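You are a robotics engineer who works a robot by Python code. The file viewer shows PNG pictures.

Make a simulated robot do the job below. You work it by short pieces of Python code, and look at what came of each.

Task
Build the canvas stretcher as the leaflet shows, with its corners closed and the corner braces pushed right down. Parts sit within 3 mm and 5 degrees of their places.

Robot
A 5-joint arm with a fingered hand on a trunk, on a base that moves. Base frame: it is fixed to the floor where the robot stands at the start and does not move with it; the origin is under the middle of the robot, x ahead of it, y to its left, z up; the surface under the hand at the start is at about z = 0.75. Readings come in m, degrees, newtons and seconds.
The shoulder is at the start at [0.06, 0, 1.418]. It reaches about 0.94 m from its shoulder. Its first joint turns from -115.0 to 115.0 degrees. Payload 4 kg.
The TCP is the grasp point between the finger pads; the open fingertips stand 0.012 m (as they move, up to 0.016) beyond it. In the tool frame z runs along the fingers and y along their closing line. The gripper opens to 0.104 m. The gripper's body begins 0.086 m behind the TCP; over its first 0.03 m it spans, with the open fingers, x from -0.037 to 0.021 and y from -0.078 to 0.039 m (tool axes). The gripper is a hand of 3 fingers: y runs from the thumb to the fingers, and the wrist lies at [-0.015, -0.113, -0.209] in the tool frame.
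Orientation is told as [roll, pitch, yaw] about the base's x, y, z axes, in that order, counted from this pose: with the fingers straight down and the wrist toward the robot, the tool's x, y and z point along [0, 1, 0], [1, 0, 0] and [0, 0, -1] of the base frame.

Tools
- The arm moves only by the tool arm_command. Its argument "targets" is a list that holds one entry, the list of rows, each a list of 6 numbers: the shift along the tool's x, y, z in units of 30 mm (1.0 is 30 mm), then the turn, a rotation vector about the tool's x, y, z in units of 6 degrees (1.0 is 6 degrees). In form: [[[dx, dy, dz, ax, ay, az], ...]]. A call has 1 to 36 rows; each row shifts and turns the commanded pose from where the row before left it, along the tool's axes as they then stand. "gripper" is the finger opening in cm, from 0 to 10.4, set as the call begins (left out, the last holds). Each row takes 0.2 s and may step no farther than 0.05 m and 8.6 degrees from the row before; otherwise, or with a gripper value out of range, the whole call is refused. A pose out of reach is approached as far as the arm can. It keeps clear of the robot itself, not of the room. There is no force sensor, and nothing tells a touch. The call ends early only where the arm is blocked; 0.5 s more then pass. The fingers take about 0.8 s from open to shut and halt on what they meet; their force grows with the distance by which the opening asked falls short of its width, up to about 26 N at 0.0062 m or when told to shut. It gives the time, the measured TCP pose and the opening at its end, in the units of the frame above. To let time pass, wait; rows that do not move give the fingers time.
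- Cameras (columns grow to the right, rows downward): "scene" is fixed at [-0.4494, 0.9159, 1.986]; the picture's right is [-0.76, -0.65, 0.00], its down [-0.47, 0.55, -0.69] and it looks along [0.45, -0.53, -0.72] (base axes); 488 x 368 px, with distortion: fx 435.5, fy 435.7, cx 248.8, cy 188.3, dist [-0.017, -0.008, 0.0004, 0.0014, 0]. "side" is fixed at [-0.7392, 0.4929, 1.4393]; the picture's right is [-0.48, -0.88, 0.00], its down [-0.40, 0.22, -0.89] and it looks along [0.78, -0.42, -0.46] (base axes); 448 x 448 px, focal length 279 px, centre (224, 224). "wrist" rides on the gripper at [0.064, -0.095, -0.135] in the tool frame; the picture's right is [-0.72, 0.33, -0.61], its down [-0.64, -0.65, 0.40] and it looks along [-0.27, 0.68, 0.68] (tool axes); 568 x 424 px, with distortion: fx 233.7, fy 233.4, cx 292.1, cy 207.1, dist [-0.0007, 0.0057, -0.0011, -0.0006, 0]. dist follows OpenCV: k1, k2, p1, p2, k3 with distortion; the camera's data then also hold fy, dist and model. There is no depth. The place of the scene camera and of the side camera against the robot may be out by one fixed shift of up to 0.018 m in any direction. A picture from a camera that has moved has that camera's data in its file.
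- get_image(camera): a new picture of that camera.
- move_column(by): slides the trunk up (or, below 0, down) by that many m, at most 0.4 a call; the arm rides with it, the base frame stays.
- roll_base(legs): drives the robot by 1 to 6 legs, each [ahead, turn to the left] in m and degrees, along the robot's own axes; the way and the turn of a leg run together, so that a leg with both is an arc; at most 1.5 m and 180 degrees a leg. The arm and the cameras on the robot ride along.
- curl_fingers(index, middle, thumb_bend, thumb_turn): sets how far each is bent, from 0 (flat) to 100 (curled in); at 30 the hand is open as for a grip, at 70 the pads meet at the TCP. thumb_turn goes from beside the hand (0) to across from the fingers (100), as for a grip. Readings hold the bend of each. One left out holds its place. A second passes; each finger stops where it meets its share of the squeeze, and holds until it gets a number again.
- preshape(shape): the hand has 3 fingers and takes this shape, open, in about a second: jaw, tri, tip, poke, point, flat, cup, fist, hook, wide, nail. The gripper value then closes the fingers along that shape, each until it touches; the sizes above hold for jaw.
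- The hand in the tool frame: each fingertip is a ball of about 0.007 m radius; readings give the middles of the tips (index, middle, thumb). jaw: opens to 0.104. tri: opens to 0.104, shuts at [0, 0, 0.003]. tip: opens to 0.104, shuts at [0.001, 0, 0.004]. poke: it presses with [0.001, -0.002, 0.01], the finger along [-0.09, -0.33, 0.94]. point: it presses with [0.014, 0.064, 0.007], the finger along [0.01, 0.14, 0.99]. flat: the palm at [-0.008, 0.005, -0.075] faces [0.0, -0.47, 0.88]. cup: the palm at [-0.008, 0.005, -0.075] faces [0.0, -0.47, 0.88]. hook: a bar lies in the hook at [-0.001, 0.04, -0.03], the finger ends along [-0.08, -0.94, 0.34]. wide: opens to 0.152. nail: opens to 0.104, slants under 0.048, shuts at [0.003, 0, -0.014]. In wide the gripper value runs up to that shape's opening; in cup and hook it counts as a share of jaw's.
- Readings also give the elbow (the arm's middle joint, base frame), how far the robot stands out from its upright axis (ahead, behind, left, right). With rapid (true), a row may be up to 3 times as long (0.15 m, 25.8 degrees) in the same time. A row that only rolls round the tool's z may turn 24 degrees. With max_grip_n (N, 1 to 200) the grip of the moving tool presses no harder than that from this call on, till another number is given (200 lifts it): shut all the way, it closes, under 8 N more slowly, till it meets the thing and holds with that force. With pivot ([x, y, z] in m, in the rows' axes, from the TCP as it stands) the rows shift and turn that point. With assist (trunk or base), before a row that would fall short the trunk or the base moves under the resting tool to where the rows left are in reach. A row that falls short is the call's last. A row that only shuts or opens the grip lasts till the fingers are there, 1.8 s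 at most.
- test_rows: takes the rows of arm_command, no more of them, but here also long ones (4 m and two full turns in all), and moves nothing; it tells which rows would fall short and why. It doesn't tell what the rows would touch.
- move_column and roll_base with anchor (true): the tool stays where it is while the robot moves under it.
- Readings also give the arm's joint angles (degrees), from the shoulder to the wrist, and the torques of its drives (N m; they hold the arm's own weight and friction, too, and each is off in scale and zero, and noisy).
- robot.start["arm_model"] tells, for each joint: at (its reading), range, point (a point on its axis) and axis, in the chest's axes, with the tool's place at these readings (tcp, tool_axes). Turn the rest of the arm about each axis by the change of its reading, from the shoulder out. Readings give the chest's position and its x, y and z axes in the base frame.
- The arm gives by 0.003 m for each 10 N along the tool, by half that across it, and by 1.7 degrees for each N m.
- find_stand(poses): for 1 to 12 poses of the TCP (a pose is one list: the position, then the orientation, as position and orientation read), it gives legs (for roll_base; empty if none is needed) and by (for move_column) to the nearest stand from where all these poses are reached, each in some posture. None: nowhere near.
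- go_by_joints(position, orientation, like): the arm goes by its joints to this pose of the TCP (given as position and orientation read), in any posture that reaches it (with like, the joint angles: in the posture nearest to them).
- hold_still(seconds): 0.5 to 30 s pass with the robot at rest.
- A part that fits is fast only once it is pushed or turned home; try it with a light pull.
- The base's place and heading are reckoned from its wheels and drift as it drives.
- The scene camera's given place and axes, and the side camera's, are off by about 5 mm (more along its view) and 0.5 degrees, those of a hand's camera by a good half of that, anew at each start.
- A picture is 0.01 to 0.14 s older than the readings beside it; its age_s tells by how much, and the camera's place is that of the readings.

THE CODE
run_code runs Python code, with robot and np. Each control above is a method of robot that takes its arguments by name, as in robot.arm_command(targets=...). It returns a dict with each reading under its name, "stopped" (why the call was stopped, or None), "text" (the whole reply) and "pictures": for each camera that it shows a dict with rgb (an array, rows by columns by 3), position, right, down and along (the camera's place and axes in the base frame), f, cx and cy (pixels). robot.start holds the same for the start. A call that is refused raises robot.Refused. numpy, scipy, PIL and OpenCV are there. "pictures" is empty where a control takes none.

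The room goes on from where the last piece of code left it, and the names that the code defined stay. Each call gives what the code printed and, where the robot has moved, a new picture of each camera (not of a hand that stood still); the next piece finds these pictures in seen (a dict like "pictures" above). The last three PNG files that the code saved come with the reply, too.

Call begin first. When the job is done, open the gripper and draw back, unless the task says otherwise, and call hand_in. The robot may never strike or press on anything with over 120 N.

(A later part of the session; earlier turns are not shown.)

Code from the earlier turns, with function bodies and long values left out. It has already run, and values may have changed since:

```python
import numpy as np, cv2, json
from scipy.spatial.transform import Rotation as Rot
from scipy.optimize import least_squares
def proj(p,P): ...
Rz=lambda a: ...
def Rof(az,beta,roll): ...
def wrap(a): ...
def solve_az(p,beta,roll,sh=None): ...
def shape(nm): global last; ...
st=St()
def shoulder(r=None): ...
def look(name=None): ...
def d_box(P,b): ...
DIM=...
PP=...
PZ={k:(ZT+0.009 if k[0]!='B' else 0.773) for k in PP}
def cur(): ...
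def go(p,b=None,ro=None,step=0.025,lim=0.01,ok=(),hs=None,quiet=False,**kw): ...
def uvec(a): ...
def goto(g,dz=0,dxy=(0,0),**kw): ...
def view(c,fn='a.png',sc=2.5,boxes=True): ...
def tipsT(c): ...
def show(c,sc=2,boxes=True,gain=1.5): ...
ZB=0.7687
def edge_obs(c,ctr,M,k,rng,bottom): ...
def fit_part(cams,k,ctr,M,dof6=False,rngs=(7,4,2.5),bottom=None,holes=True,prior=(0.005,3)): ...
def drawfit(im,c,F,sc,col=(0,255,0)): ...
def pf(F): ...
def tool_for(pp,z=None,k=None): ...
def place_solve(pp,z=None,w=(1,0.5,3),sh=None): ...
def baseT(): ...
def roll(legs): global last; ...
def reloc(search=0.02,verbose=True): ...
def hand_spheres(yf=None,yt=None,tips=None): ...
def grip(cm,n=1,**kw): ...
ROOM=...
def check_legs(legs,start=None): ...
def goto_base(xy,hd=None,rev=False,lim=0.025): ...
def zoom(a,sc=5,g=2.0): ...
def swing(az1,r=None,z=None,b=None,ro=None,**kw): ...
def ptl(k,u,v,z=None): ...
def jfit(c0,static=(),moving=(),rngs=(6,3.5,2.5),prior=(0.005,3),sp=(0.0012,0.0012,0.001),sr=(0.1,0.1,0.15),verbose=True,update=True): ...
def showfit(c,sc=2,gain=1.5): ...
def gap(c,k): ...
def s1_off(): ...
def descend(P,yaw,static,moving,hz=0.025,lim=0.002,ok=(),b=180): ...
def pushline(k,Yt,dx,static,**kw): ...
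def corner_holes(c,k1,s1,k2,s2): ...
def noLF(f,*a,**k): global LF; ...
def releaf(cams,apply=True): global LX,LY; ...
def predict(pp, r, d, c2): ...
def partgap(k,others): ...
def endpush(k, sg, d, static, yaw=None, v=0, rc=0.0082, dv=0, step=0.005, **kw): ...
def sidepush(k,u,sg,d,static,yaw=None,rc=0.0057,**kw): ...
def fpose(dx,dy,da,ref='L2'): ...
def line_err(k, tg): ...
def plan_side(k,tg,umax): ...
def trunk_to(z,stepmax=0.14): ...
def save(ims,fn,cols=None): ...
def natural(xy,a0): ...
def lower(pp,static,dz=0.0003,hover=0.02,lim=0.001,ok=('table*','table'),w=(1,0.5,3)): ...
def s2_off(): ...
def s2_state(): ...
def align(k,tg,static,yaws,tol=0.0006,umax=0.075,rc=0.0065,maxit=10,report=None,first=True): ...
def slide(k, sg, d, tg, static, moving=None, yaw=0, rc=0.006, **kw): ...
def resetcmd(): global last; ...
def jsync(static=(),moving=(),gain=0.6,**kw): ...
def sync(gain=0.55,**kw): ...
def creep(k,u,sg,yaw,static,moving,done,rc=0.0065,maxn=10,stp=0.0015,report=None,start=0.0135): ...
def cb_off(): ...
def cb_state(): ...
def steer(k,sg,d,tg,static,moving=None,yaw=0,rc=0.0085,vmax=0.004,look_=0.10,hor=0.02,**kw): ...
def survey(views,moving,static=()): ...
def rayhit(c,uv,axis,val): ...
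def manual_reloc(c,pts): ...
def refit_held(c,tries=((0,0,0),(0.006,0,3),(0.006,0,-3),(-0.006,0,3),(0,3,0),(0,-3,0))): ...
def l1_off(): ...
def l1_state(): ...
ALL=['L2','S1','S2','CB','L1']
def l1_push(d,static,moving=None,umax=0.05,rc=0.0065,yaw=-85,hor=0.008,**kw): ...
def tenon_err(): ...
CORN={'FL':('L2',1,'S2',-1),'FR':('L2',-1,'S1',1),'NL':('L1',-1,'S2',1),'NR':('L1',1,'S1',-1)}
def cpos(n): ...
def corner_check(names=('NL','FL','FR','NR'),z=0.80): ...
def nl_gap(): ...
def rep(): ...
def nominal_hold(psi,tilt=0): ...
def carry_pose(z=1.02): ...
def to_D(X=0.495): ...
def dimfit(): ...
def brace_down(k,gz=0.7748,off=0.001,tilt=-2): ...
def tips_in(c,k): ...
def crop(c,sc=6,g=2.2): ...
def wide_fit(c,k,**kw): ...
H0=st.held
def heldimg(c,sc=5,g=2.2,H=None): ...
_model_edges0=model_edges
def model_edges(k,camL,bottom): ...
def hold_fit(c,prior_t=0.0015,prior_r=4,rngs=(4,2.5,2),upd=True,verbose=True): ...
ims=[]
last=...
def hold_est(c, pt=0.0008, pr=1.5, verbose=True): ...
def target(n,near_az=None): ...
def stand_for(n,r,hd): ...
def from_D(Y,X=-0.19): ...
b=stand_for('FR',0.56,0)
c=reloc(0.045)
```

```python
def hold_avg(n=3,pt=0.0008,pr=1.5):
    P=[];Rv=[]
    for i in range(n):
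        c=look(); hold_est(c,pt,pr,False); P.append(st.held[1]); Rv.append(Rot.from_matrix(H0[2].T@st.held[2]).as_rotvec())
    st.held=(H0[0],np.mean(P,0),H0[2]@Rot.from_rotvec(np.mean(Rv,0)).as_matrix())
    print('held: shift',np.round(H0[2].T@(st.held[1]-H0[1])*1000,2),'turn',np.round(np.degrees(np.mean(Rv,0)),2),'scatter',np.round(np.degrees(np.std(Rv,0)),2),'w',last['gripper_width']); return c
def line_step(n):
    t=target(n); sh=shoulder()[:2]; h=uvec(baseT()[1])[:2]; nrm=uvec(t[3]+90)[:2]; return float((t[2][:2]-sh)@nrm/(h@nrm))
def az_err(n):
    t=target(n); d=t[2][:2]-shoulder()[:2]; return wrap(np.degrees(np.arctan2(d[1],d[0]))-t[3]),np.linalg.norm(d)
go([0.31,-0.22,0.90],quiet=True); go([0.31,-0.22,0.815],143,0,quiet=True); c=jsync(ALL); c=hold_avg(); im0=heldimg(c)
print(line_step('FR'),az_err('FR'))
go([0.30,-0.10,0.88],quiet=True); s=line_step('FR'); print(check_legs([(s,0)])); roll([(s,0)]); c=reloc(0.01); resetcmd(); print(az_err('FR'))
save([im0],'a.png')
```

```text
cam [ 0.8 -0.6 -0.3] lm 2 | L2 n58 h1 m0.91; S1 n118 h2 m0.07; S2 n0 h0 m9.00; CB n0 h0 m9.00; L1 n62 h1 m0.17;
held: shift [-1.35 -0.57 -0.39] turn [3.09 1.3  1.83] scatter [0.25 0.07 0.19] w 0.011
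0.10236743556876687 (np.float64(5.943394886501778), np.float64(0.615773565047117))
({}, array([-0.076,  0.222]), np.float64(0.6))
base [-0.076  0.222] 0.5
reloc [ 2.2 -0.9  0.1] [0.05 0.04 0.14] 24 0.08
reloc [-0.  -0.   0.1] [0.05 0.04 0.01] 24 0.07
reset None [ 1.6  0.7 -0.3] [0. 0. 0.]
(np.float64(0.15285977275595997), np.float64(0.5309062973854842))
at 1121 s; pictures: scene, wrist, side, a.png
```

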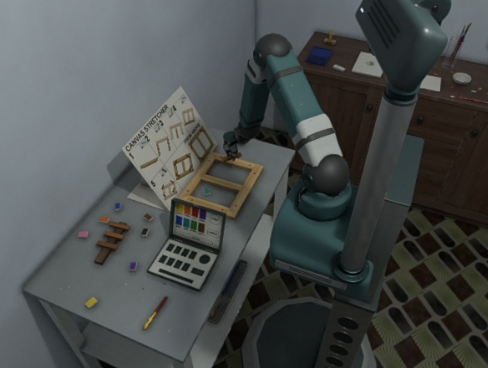

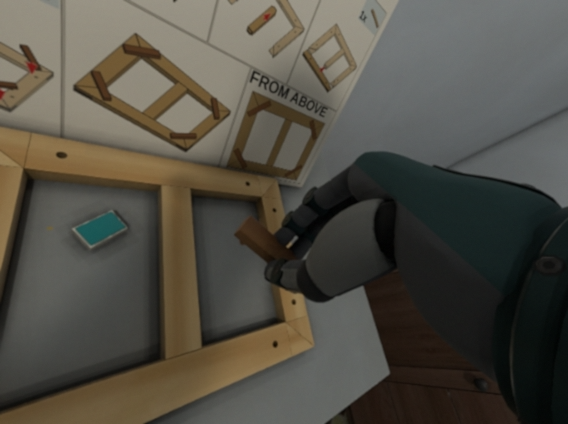

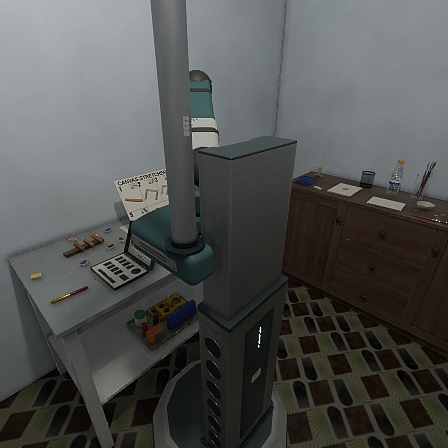

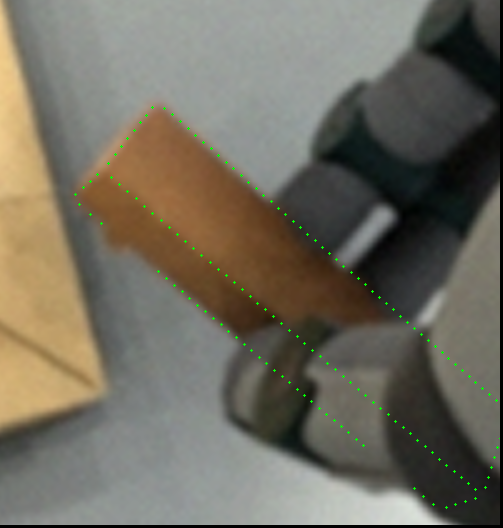

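```python
def set_held(sh_,tr):
    st.held=(H0[0],H0[1]+H0[2]@(np.array(sh_)/1000),H0[2]@Rot.from_rotvec(np.radians(tr)).as_matrix())
set_held((-1.05,0.1,-0.39),(1.0,0.7,1.45)); print(az_err('FR'))
HOLES={}
def measure_holes(n,offs=((-0.045,-0.012,0.04),(-0.04,-0.03,0.032))):
    t=target(n); g=place_solve(t[5],ZB+0.005,(1,1,1)); H=[]; az=t[3]
    for ox,oy,dz in offs:
        d=ox*uvec(az+90)+oy*uvec(az); goto(g,dz,d[:2],quiet=True,lim=0.004); c=jsync(ALL); r=corner_holes(c,*CORN[n])
        if r is not None: H.append(r)
    HOLES[n]=np.mean(H,0); m,a,h1,h2=cpos(n); print('vs model',np.round((HOLES[n]-[h1,h2])*1000,2)[:,:2].tolist()); return c
c=measure_holes('FR'); save([showfit(c)],'a.png')
```

```text
(np.float64(0.1700200979652493), np.float64(0.5395638464424868))
cam [-1.4 -0.3  0.4] lm 11 | L2 n75 h1 m0.35; S1 n80 h1 m0.11; S2 n0 h0 m9.00; CB n23 h0 m0.17; L1 n0 h0 m9.00;
L2 S1 holes [ 0.53  -0.151] [ 0.492  -0.1894] d [38.35 38.  ] dist 53.99
cam [-1.9  0.3  1.1] lm 11 | L2 n83 h1 m0.26; S1 n80 h1 m0.10; S2 n0 h0 m9.00; CB n31 h0 m0.14; L1 n0 h0 m9.00;
hole missing
vs model [[0.41, -0.11], [0.32, -0.35]]
at 1123 s; pictures: scene, wrist, side, a.png
```

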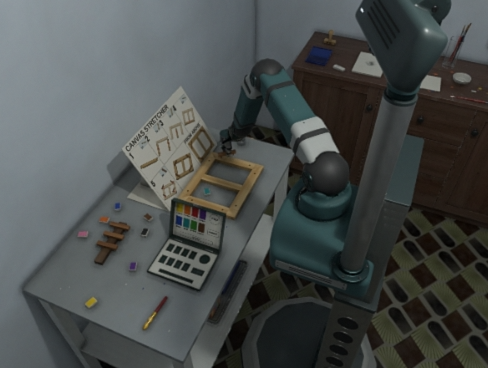

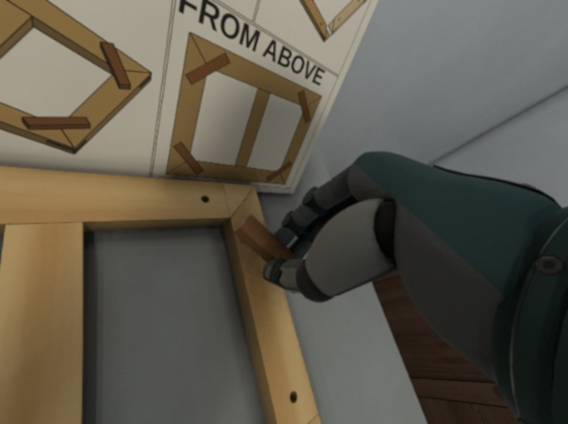

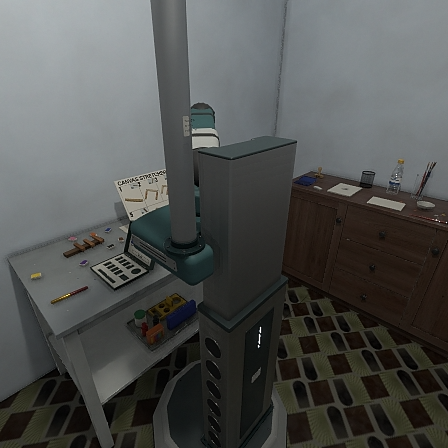

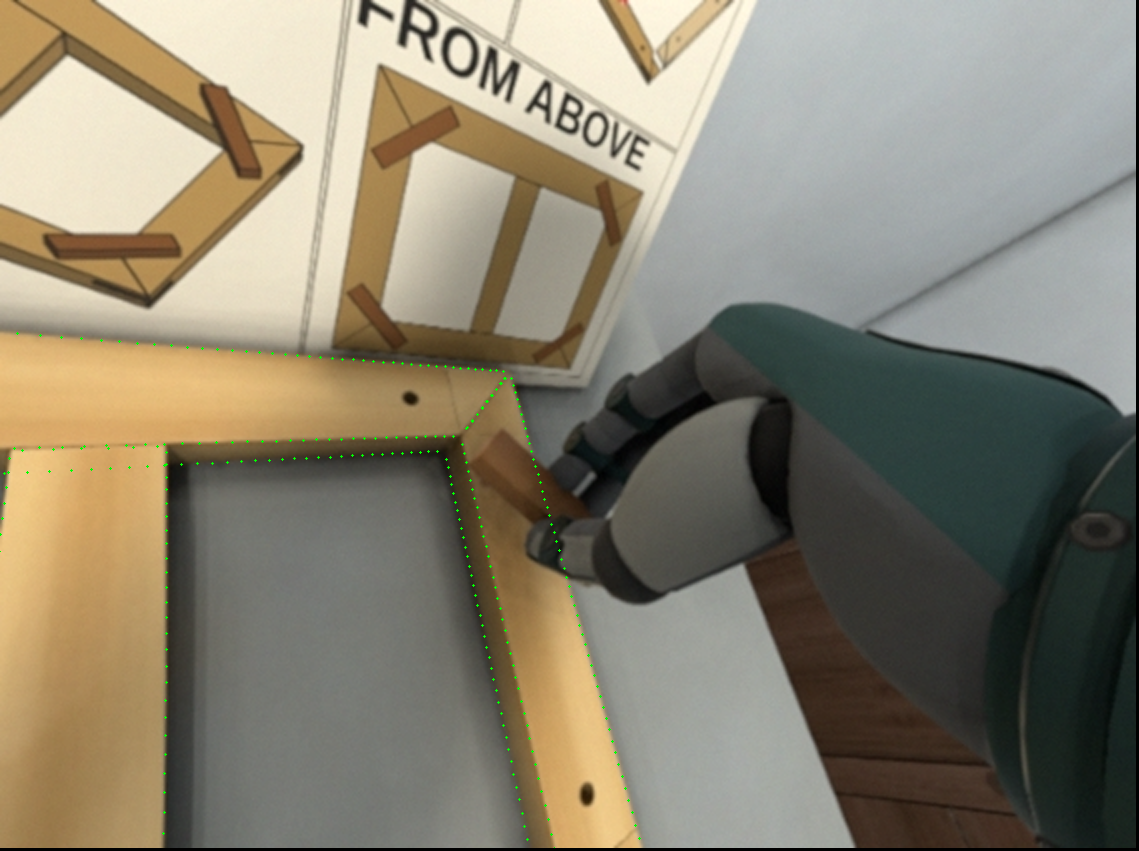

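```python
DL=0.014
def dowels(c):
    k,hp,hR=st.held; p,R=c['tcp']; M=R@hR; ctr=p+R@hp
    return np.array([ctr+M@[s*0.02687,0,-0.005-DL] for s in(1,-1)]),ctr,M
def hole_target(n):
    h1,h2=HOLES[n]; m=(h1+h2)/2; a=np.degrees(np.arctan2(*(h1-h2)[1::-1])); a0=target(n)[5][2]
    return (m[0],m[1],a if abs(wrap(a-a0))<90 else wrap(a+180))
def dowel_err(c,n):
    D,ctr,M=dowels(c); H=HOLES[n]; 
    if np.linalg.norm(D[0]-H[0])>np.linalg.norm(D[0]-H[1]): H=H[::-1]
    e=(D-H)*1000; print('dowel tips - holes mm',np.round(e,1).tolist()); return e
def insimg(c,n,sc=7,g=2.0):
    im=show(c,sc,False,g); D,ctr,M=dowels(c); drawfit(im,c,dict(k=st.held[0],ctr=ctr,M=M),sc)
    for Q,r_,col in [(d,0.0027,(255,255,0)) for d in D]+[(h,0.0033,(255,0,0)) for h in HOLES[n]]:
        for u,v in (proj(c,Q+r_*np.array([uvec(a) for a in range(0,360,20)]))+0.5)*sc: cv2.circle(im,(int(u),int(v)),1,col,-1)
    return im[205*sc:295*sc,222*sc:312*sc]
def servo(n,dz,tol=0.5,it=4,static=None,**kw):
    g=place_solve(hole_target(n),ZB+0.005+dz,(1,1,2))
    for i in range(it):
        goto(g,0,step=0.004,lim=-0.02,quiet=True); c=jsync(static or ALL,gain=0.7,verbose=False)
        e=dowel_err(c,n)
        if np.abs(e[:,:2].mean(0)).max()<tol: break
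    return c
c=jsync(['CB'],['L2','S1']); c=measure_holes('FR',((-0.045,-0.012,0.04),(-0.06,-0.012,0.035)))
g=place_solve(hole_target('FR'),ZB+0.005,(1,1,2)); print(g['err']); goto(g,0.032,lim=0.004); c=jsync(ALL); ims=[]
c=servo('FR',0.024); ims.append(insimg(c,'FR')); c=servo('FR',0.018); ims.append(insimg(c,'FR')); save(ims,'a.png')
```

```text
cam [-1.6  0.3  0.9] lm 11 | CB n31 h0 m0.05; L2 n83 h1 m0.23 (0.5288 -0.0569 90.87); S1 n81 h1 m0.09 (0.4283 -0.1900 0.96);
cam [-0.1  0.7 -0.4] lm 11 | L2 n75 h1 m0.23; S1 n78 h1 m0.10; S2 n0 h0 m9.00; CB n23 h0 m0.21; L1 n0 h0 m9.00;
L2 S1 holes [ 0.5303 -0.1509] [ 0.4924 -0.1892] d [38.48 37.65] dist 53.83
cam [-0.   0.2 -0.6] lm 7 | L2 n69 h1 m0.21; S1 n88 h1 m0.14; S2 n0 h0 m9.00; CB n16 h0 m0.17; L1 n0 h0 m9.00;
L2 S1 holes [ 0.5302 -0.151 ] [ 0.4923 -0.1892] d [38.48 37.63] dist 53.82
vs model [[0.02, -0.1], [0.08, -0.21]]
[ 0.0138 -0.113   0.0206]
at [ 0.513  -0.1693  0.8122] b 142.1 ro 2.6 err mm [ 1.8 -1.3 -1.7] deg [ 0.1 -0.  -0.2] w 0.0114 {}
cam [-1.3  0.6 -0.3] lm 12 | L2 n73 h1 m0.20; S1 n48 h0 m0.07; S2 n0 h0 m9.00; CB n33 h0 m0.09; L1 n0 h0 m9.00;
dowel tips - holes mm [[-0.0, 1.2, 10.8], [0.0, 1.3, 10.5]]
dowel tips - holes mm [[-0.9, 0.7, 10.5], [-0.9, 0.8, 10.3]]
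dowel tips - holes mm [[-0.2, 0.9, 10.5], [-0.1, 1.0, 10.3]]
dowel tips - holes mm [[-0.6, -0.4, 10.1], [-0.6, -0.3, 9.9]]
dowel tips - holes mm [[0.7, 0.0, 4.6], [0.7, 0.1, 4.4]]
dowel tips - holes mm [[-0.3, -0.5, 4.0], [-0.3, -0.4, 3.8]]
at 1130 s; pictures: scene, wrist, side, a.png
```

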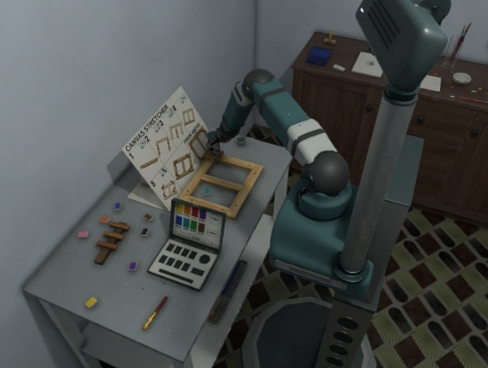

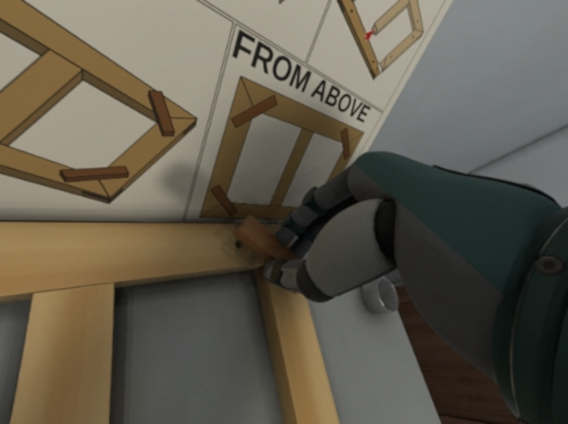

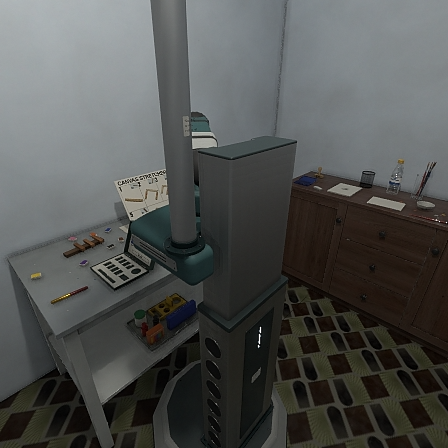

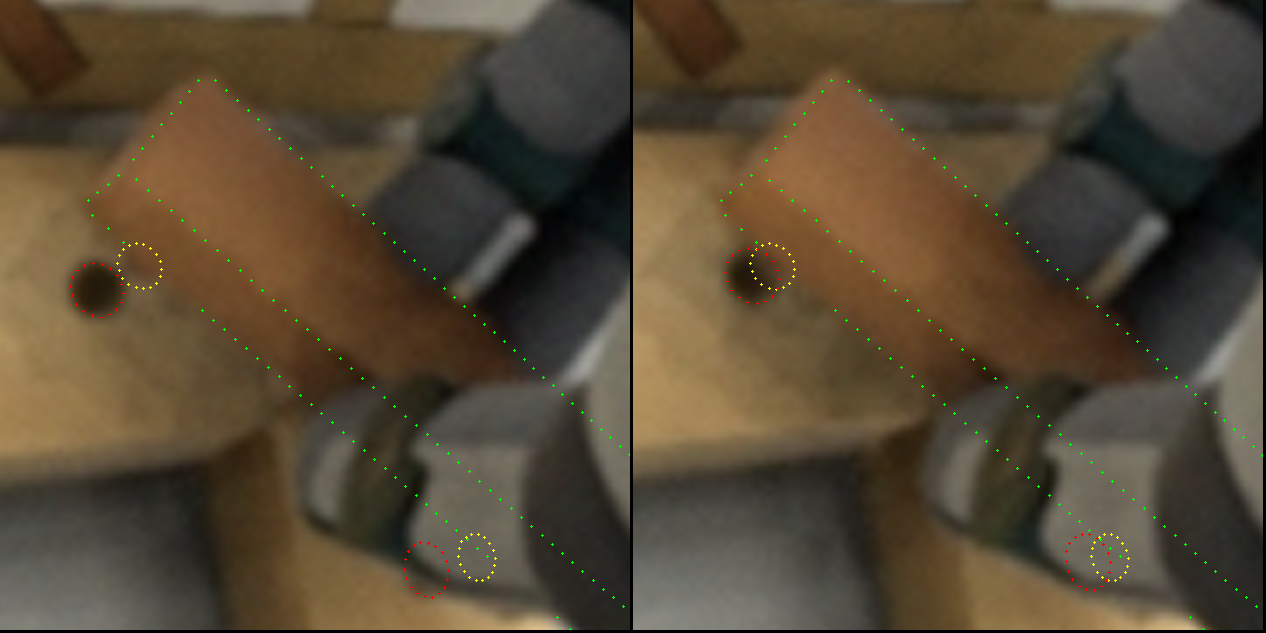

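```python
Hs=st.held
for i in range(2):
    c=jsync(ALL,verbose=False); st.held=Hs; hold_fit(c,0.0008,1.0,(3,2,2)); dowel_err(c,'FR')
im=insimg(c,'FR'); print(last['fingertips'],last['bend'])
save([im,zoom(c['rgb'][205:295,222:312],7,3.0)],'a.png')
```

```text
held vs first: shift [ 0.3  -0.25  0.09] turn [0.1 1.2 2.2] n 52 med 0.25 sd [0.4  0.47 0.82 0.78 0.96 0.74] w 0.0114
dowel tips - holes mm [[0.8, 0.1, 4.3], [1.2, -0.3, 4.6]]
held vs first: shift [ 0.29 -0.36  0.39] turn [-0.1  1.3  2.8] n 52 med 0.24 sd [0.45 0.51 0.95 0.78 1.1  0.85] w 0.0114
dowel tips - holes mm [[0.6, 0.1, 4.5], [1.5, -0.6, 4.9]]
[[0.0065, 0.0112, 0.0031], [-0.0104, 0.011, 0.004], [-0.0008, -0.0142, 0.0034]] [67.0, 68.0, 65.0, 100.0]
at 1130 s; pictures: a.png
```

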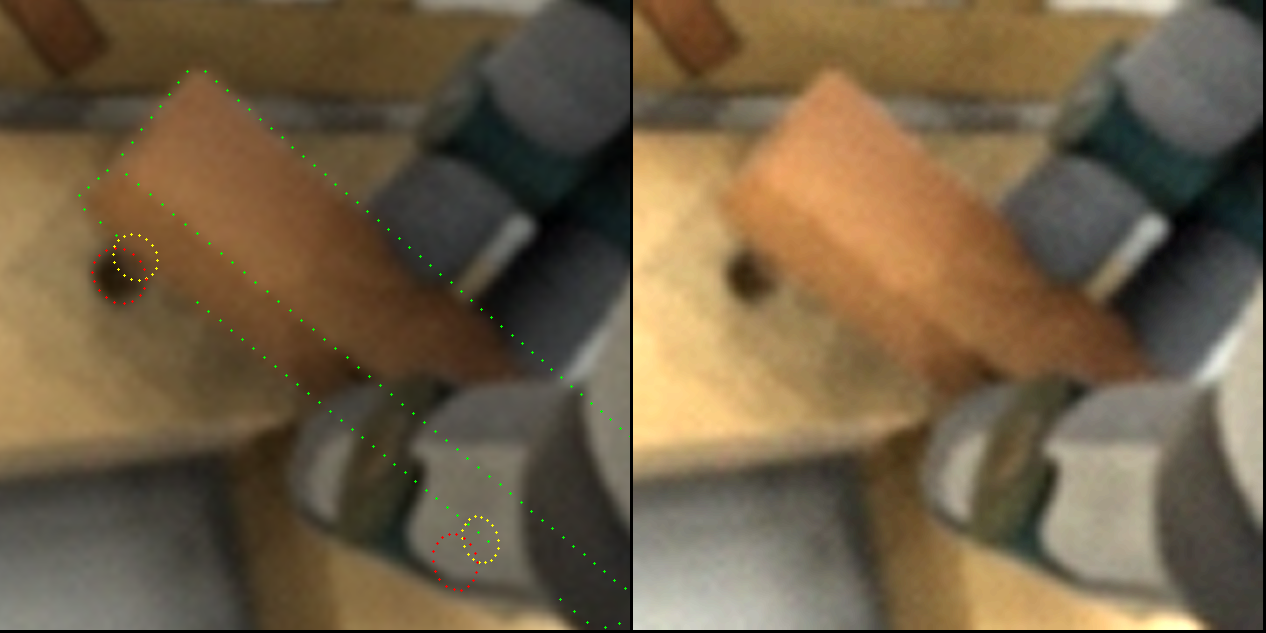

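```python
set_held((0.2,-0.15,0.0),(0.5,0.9,1.8))
def patch(c): return cv2.GaussianBlur(c['rgb'][222:256,240:280].astype(np.float32),(0,0),0.7)
def tip_shift(c):
    # picture shift of the brace's visible edges against the held model
    k,hp,hR=st.held; p,R=c['tcp']; ctr=p+R@hp; M=R@hR; e=edge_obs(c,ctr,M,k,4,False)
    e=[o for o in e if abs(o[0][0])>0.015]; P=np.array([o[0] for o in e]); N=np.array([o[1] for o in e]); U=np.array([o[2] for o in e]); r=((U-proj(c,ctr+P@M.T))*N).sum(1)
    s=least_squares(lambda x:N@x-r,[0,0],loss='cauchy',f_scale=0.4).x; return np.round(s,2)
c=servo('FR',0.0165,tol=0.4); ims=[insimg(c,'FR',5)]; print(tip_shift(c))
for dz in(0.0145,0.0125,0.0105):
    g=place_solve(hole_target('FR'),ZB+0.005+dz,(1,1,2)); goto(g,0,step=0.001,lim=-0.02,quiet=True); c=jsync(ALL,gain=0.5,verbose=False); dowel_err(c,'FR'); s=tip_shift(c); print('shift px',s,'w',last['gripper_width']); ims.append(insimg(c,'FR',5))
    if np.linalg.norm(s)>1.5: break
save(ims,'a.png')
```

```text
dowel tips - holes mm [[0.8, 0.0, 3.5], [1.0, 0.0, 3.5]]
dowel tips - holes mm [[-0.6, 0.7, 3.1], [-0.4, 0.7, 3.1]]
dowel tips - holes mm [[-0.6, 0.6, 2.0], [-0.4, 0.6, 2.0]]
dowel tips - holes mm [[0.4, -0.9, 3.1], [0.5, -0.8, 3.1]]
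[-0.08  0.21]
dowel tips - holes mm [[-0.2, 0.3, -0.7], [-0.1, 0.3, -0.8]]
shift px [-0.44 -0.12] w 0.0114
dowel tips - holes mm [[-0.9, -0.2, -1.9], [-0.8, -0.1, -1.8]]
shift px [-0.17  0.06] w 0.0114
dowel tips - holes mm [[-0.1, 0.4, -3.2], [0.0, 0.4, -3.2]]
shift px [ 0.11 -0.19] w 0.0114
at 1133 s; pictures: scene, wrist, side, a.png
```

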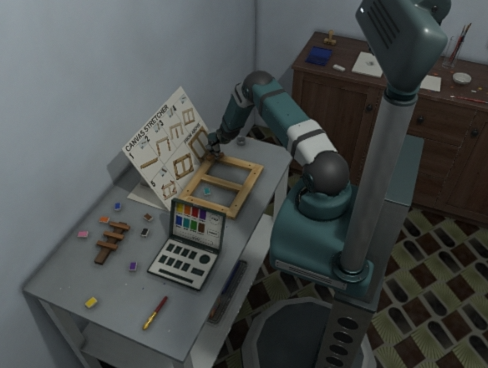

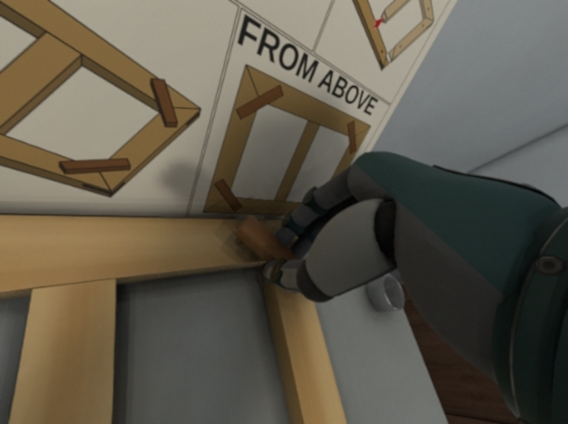

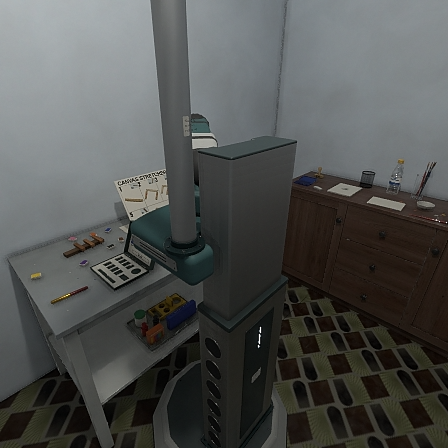

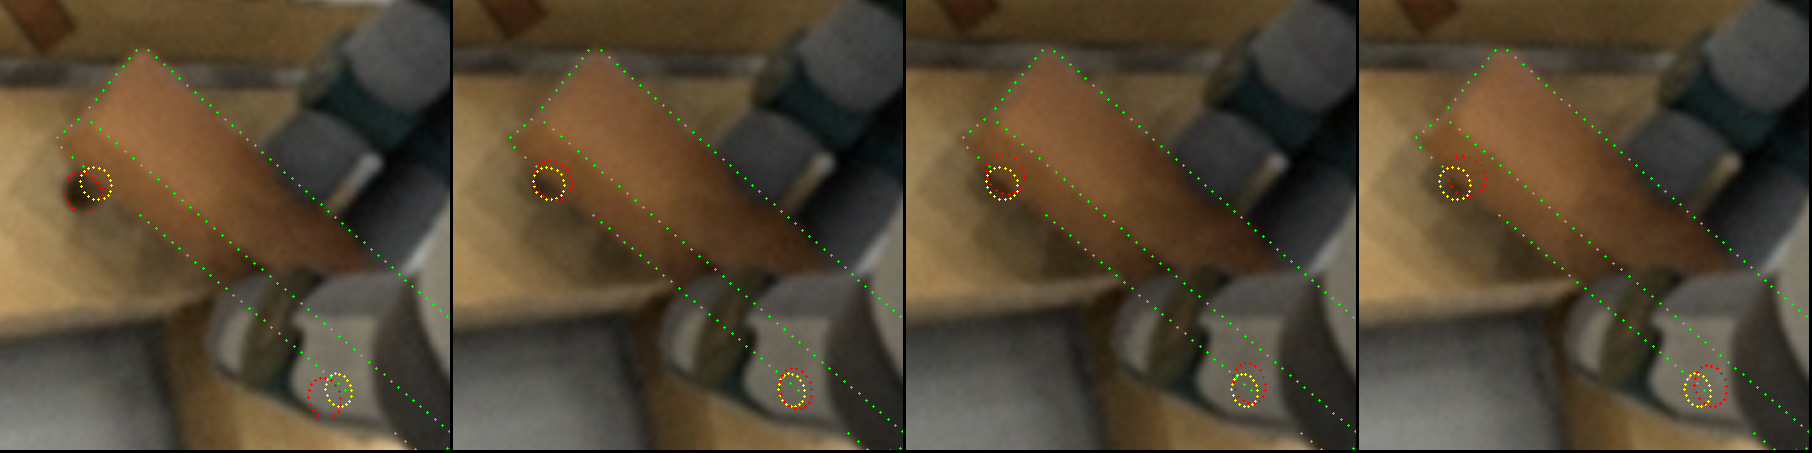

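```python
ims=[]
for dz in(0.0085,0.0065,0.0045,0.0025,0.001):
    g=place_solve(hole_target('FR'),ZB+0.005+dz,(1,1,2)); goto(g,0,step=0.001,lim=-0.02,quiet=True); c=jsync(ALL,gain=0.4,verbose=False); dowel_err(c,'FR'); s=tip_shift(c); print('shift px',s,'w',last['gripper_width'],'tips z',np.round((tipsT(c)[:,2]-ZB)*1000,1),last['joint torques']); ims.append(insimg(c,'FR',4))
    if np.linalg.norm(s)>1.5: break
save(ims,'a.png')
```

```text
dowel tips - holes mm [[0.4, -0.0, -4.6], [0.5, -0.0, -4.6]]
shift px [ 0.31 -0.35] w 0.0114 tips z [17.6 17.3 16.9] [-0.48, -22.38, -0.41, -4.39, -0.04, -0.62, -0.07]
dowel tips - holes mm [[-0.2, -0.6, -7.3], [-0.1, -0.5, -7.3]]
shift px [ 0.74 -0.65] w 0.0114 tips z [15.  14.7 14.3] [0.62, -21.53, -0.01, -4.8, 0.01, -0.56, -0.1]
dowel tips - holes mm [[-0.2, -0.1, -10.0], [-0.1, -0.0, -10.0]]
shift px [ 0.64 -0.43] w 0.0114 tips z [12.2 11.9 11.5] [-0.24, -22.09, -0.26, -4.98, -0.01, -0.59, -0.02]
dowel tips - holes mm [[-0.0, -0.1, -12.8], [0.0, -0.0, -12.7]]
shift px [0.82 0.11] w 0.0114 tips z [9.5 9.2 8.8] [-0.63, -22.5, -0.32, -4.58, -0.05, -0.74, 0.01]
dowel tips - holes mm [[1.2, -0.7, -13.1], [1.3, -0.6, -13.1]]
shift px [0.44 0.56] w 0.0114 tips z [9.1 8.8 8.5] [-0.52, -23.38, 0.07, -4.48, -0.04, -0.77, -0.04]
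at 1137 s; pictures: scene, wrist, side, a.png
```

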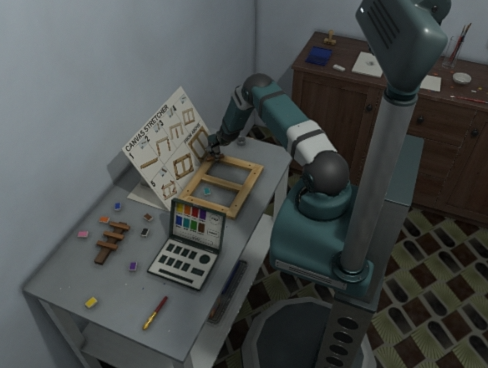

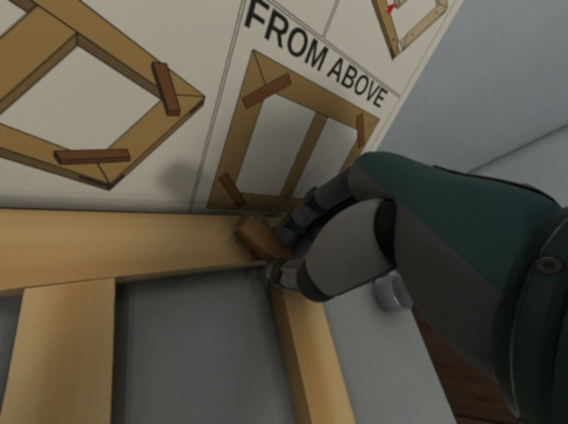

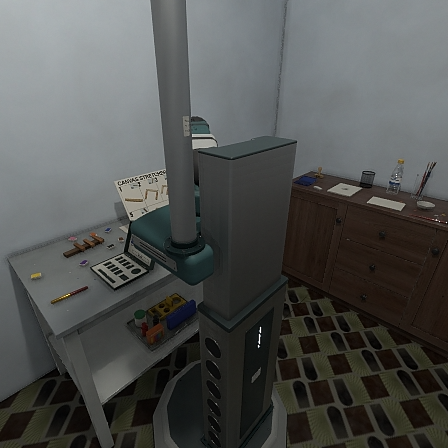

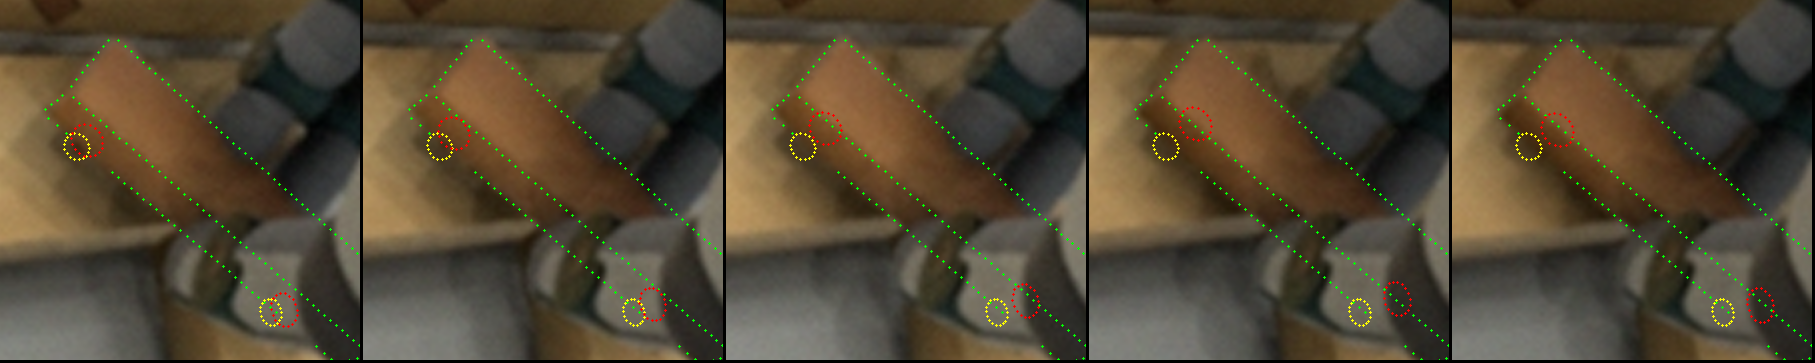

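```python
def let_go(n):
    k=st.held[0]; t=hole_target(n); st.held=None; PP[k]=[float(v) for v in t]; PZ[k]=ZB+0.005; PLACED[n]=k
    grip(2.6); go(st.cmd[0]+[0,0,0.03],step=0.006,lim=-0.02,quiet=True); return k
PLACED={}
def brace_check(n,views=((-0.055,0.0,0.035,None),(-0.05,-0.06,0.03,-25),(-0.06,0.02,0.035,20))):
    k=PLACED[n]; _,b0,ro0=cur(); m=ptl(k,0,0,ZB+0.01); d=m-shoulder(); az=np.degrees(np.arctan2(d[1],d[0])); cs=[]
    for ox,oy,dz,db in views:
        try: go(m+ox*uvec(az+90)+oy*uvec(az)+[0,0,dz],143+(db or 0),0,quiet=True,lim=0.008)
        except ValueError as e: print('skip view',e); continue
        cs.append(jsync(ALL,verbose=False))
    F=fit_part(cs,k,ptl(k,0,0,PZ[k]),Rz(PP[k][2]),True,rngs=(4,2.5,2)); pf(F)
    for s in(1,-1): print('  gap under end %+d: %.2f mm'%(s,((F['ctr']+F['M']@[s*0.027,0,-0.005])[2]-ZB)*1000))
    ims=[]
    for c in cs:
        uv=proj(c,[m])[0].astype(int); u0,v0=max(uv[0]-55,0),max(uv[1]-55,0); ims.append(zoom(c['rgb'][v0:v0+110,u0:u0+110],6,2.3))
    return F,ims,cs
let_go('FR'); F,ims,cs=brace_check('FR'); save(ims,'a.png')
```

```text
B0 [ 0.5113 -0.1703  0.7744] ang 46.12 tilt [0.12 0.2 ] n 400 0 med 0.23 sd [0.06 0.06 0.06 0.34 0.17 0.11]
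  gap under end +1: 0.79 mm
  gap under end -1: 0.67 mm
at 1145 s; pictures: scene, wrist, side, a.png
```

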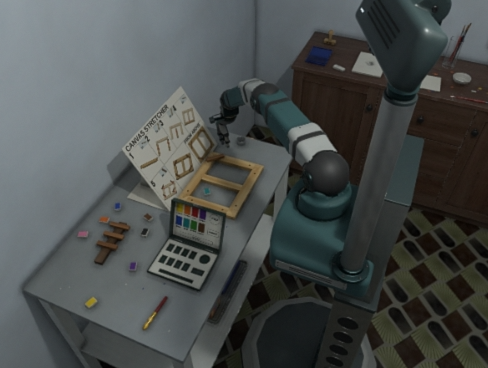

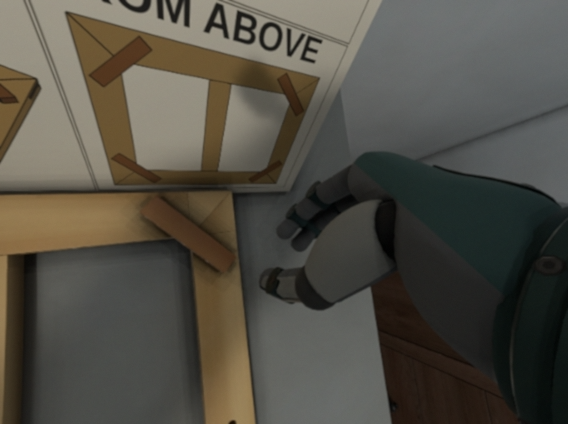

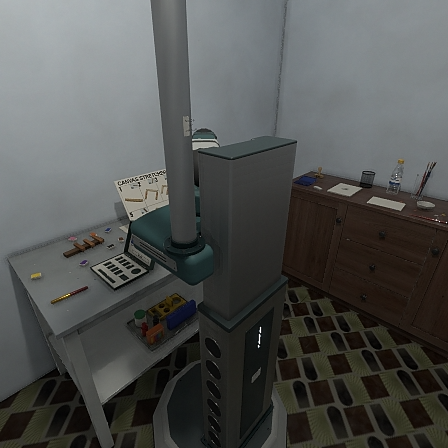

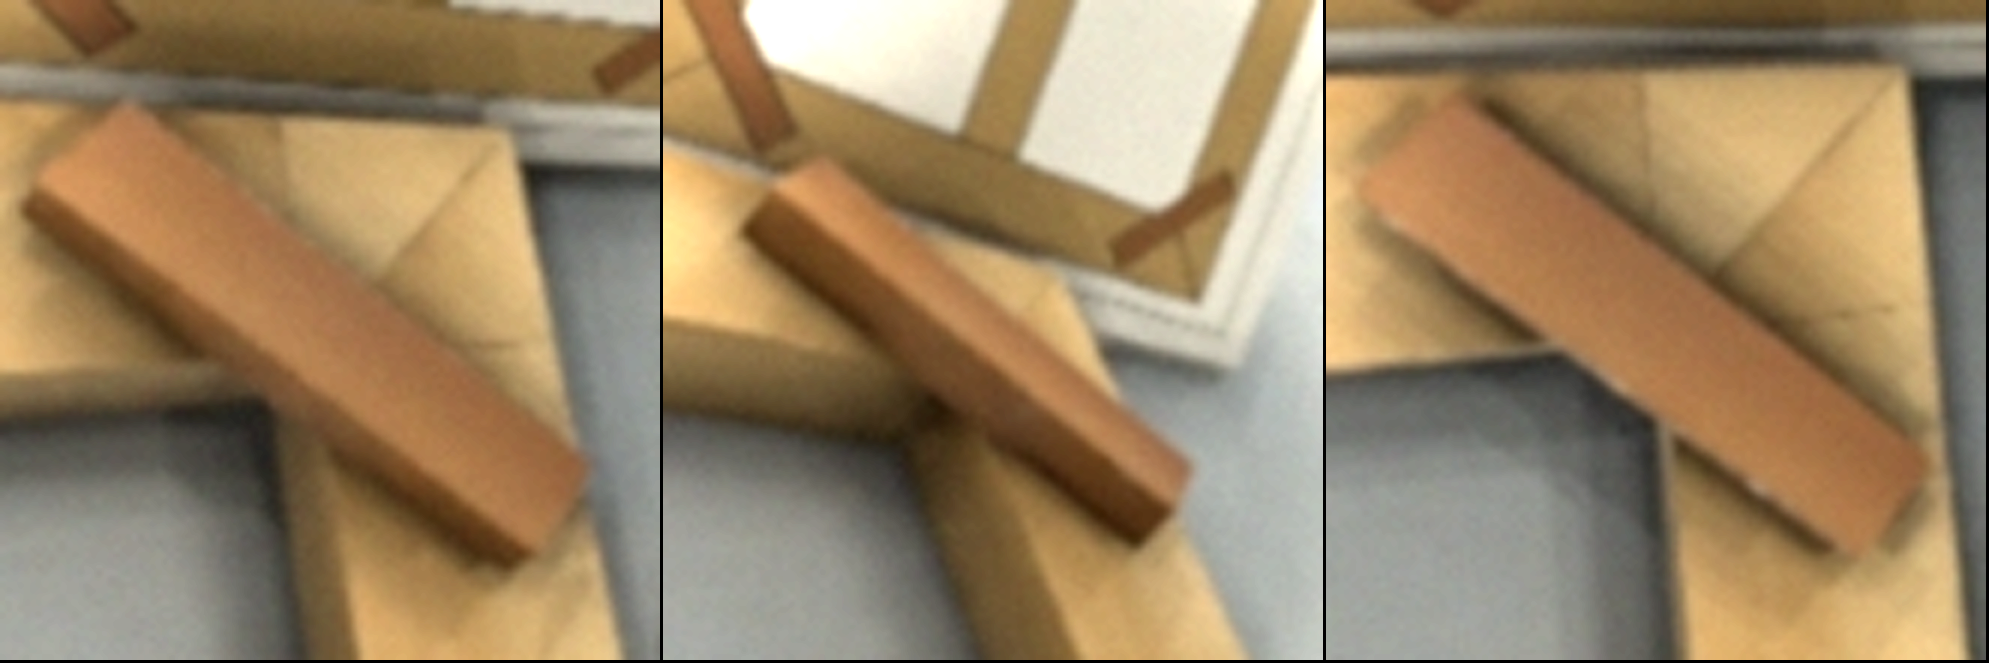

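```python
def torque(n=4):
    global last
    T=[]
    for i in range(n): last=robot.hold_still(seconds=0.5) if i==0 else robot.arm_command(targets=[[[0]*6]]); T.append(last['joint torques'])
    return np.mean(T,0)
def press(P,depth=0.005,b=143,ro=0):
    P=np.array(P,float); t=np.array([0.001,-0.002,0.010]); p=P.copy()
    for _ in range(4): R=Rof(solve_az(p,b,ro),b,ro); p=P-R@t
    go(p+[0,0,0.018],b,ro,quiet=True,lim=0.002,hs=HSP); c=jsync(ALL,verbose=False)
    go(p+[0,0,0.004],b,ro,step=0.005,quiet=True,lim=-0.02,hs=HSP); c=jsync(ALL,verbose=False); t0=torque(); r=np.linalg.norm((P-shoulder())[:2])
    for d in np.arange(0.001,depth+1e-6,0.002):
        go(p-[0,0,d],b,ro,step=0.002,quiet=True,lim=-0.02,hs=HSP); t1=torque(); c=jfit(look(),ALL,verbose=False); tip=c['tcp'][0]+c['tcp'][1]@(np.array(last['fingertips'][0]))
        print('  asked %.1f mm in: tcp %.1f, tip low %.1f mm over the top; force ~%.1f N'%(d*1000,(c['tcp'][0][2]-p[2])*1000,(tip[2]-0.007-P[2])*1000,(t1[1]-t0[1])/r),last['bend'])
    go(p+[0,0,0.018],b,ro,step=0.005,quiet=True,lim=-0.02,hs=HSP); return c
go(st.cmd[0]+[-0.02,0.02,0.01],143,0,quiet=True); r=shape('poke'); print(r['fingertips'],r['bend'])
HSP=hand_spheres(0.007,0.007)
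k=PLACED['FR']
for s in(1,-1): c=press(ptl(k,s*0.027,0,ZB+0.010))
view(c,'b.png',2,False)
shape('jaw'); grip(2.4); F,ims,cs=brace_check('FR'); save(ims,'a.png')
```

```text
[[0.002, 0.0052, 0.0045], [-0.0085, -0.0038, -0.0459], [0.0119, 0.0015, -0.0391]] [67.0, 91.0, 100.0, 93.0]
  asked 1.0 mm in: tcp 1.6, tip low 2.1 mm over the top; force ~1.8 N [71.0, 93.0, 100.0, 100.0]
  asked 3.0 mm in: tcp 1.8, tip low 1.6 mm over the top; force ~7.2 N [71.0, 93.0, 100.0, 100.0]
  asked 5.0 mm in: tcp -2.0, tip low 2.2 mm over the top; force ~4.9 N [74.0, 93.0, 100.0, 100.0]
  asked 1.0 mm in: tcp 0.8, tip low 1.2 mm over the top; force ~6.0 N [71.0, 93.0, 100.0, 100.0]
  asked 3.0 mm in: tcp 0.3, tip low 0.4 mm over the top; force ~10.7 N [71.0, 93.0, 100.0, 100.0]
  asked 5.0 mm in: tcp 0.2, tip low 1.0 mm over the top; force ~13.5 N [71.0, 93.0, 100.0, 100.0]
B0 [ 0.5105 -0.17    0.7748] ang 45.83 tilt [0.24 0.47] n 404 0 med 0.31 sd [0.07 0.07 0.06 0.35 0.17 0.12]
  gap under end +1: 1.24 mm
  gap under end -1: 1.01 mm
at 1183 s; pictures: scene, wrist, side, b.png, a.png
```

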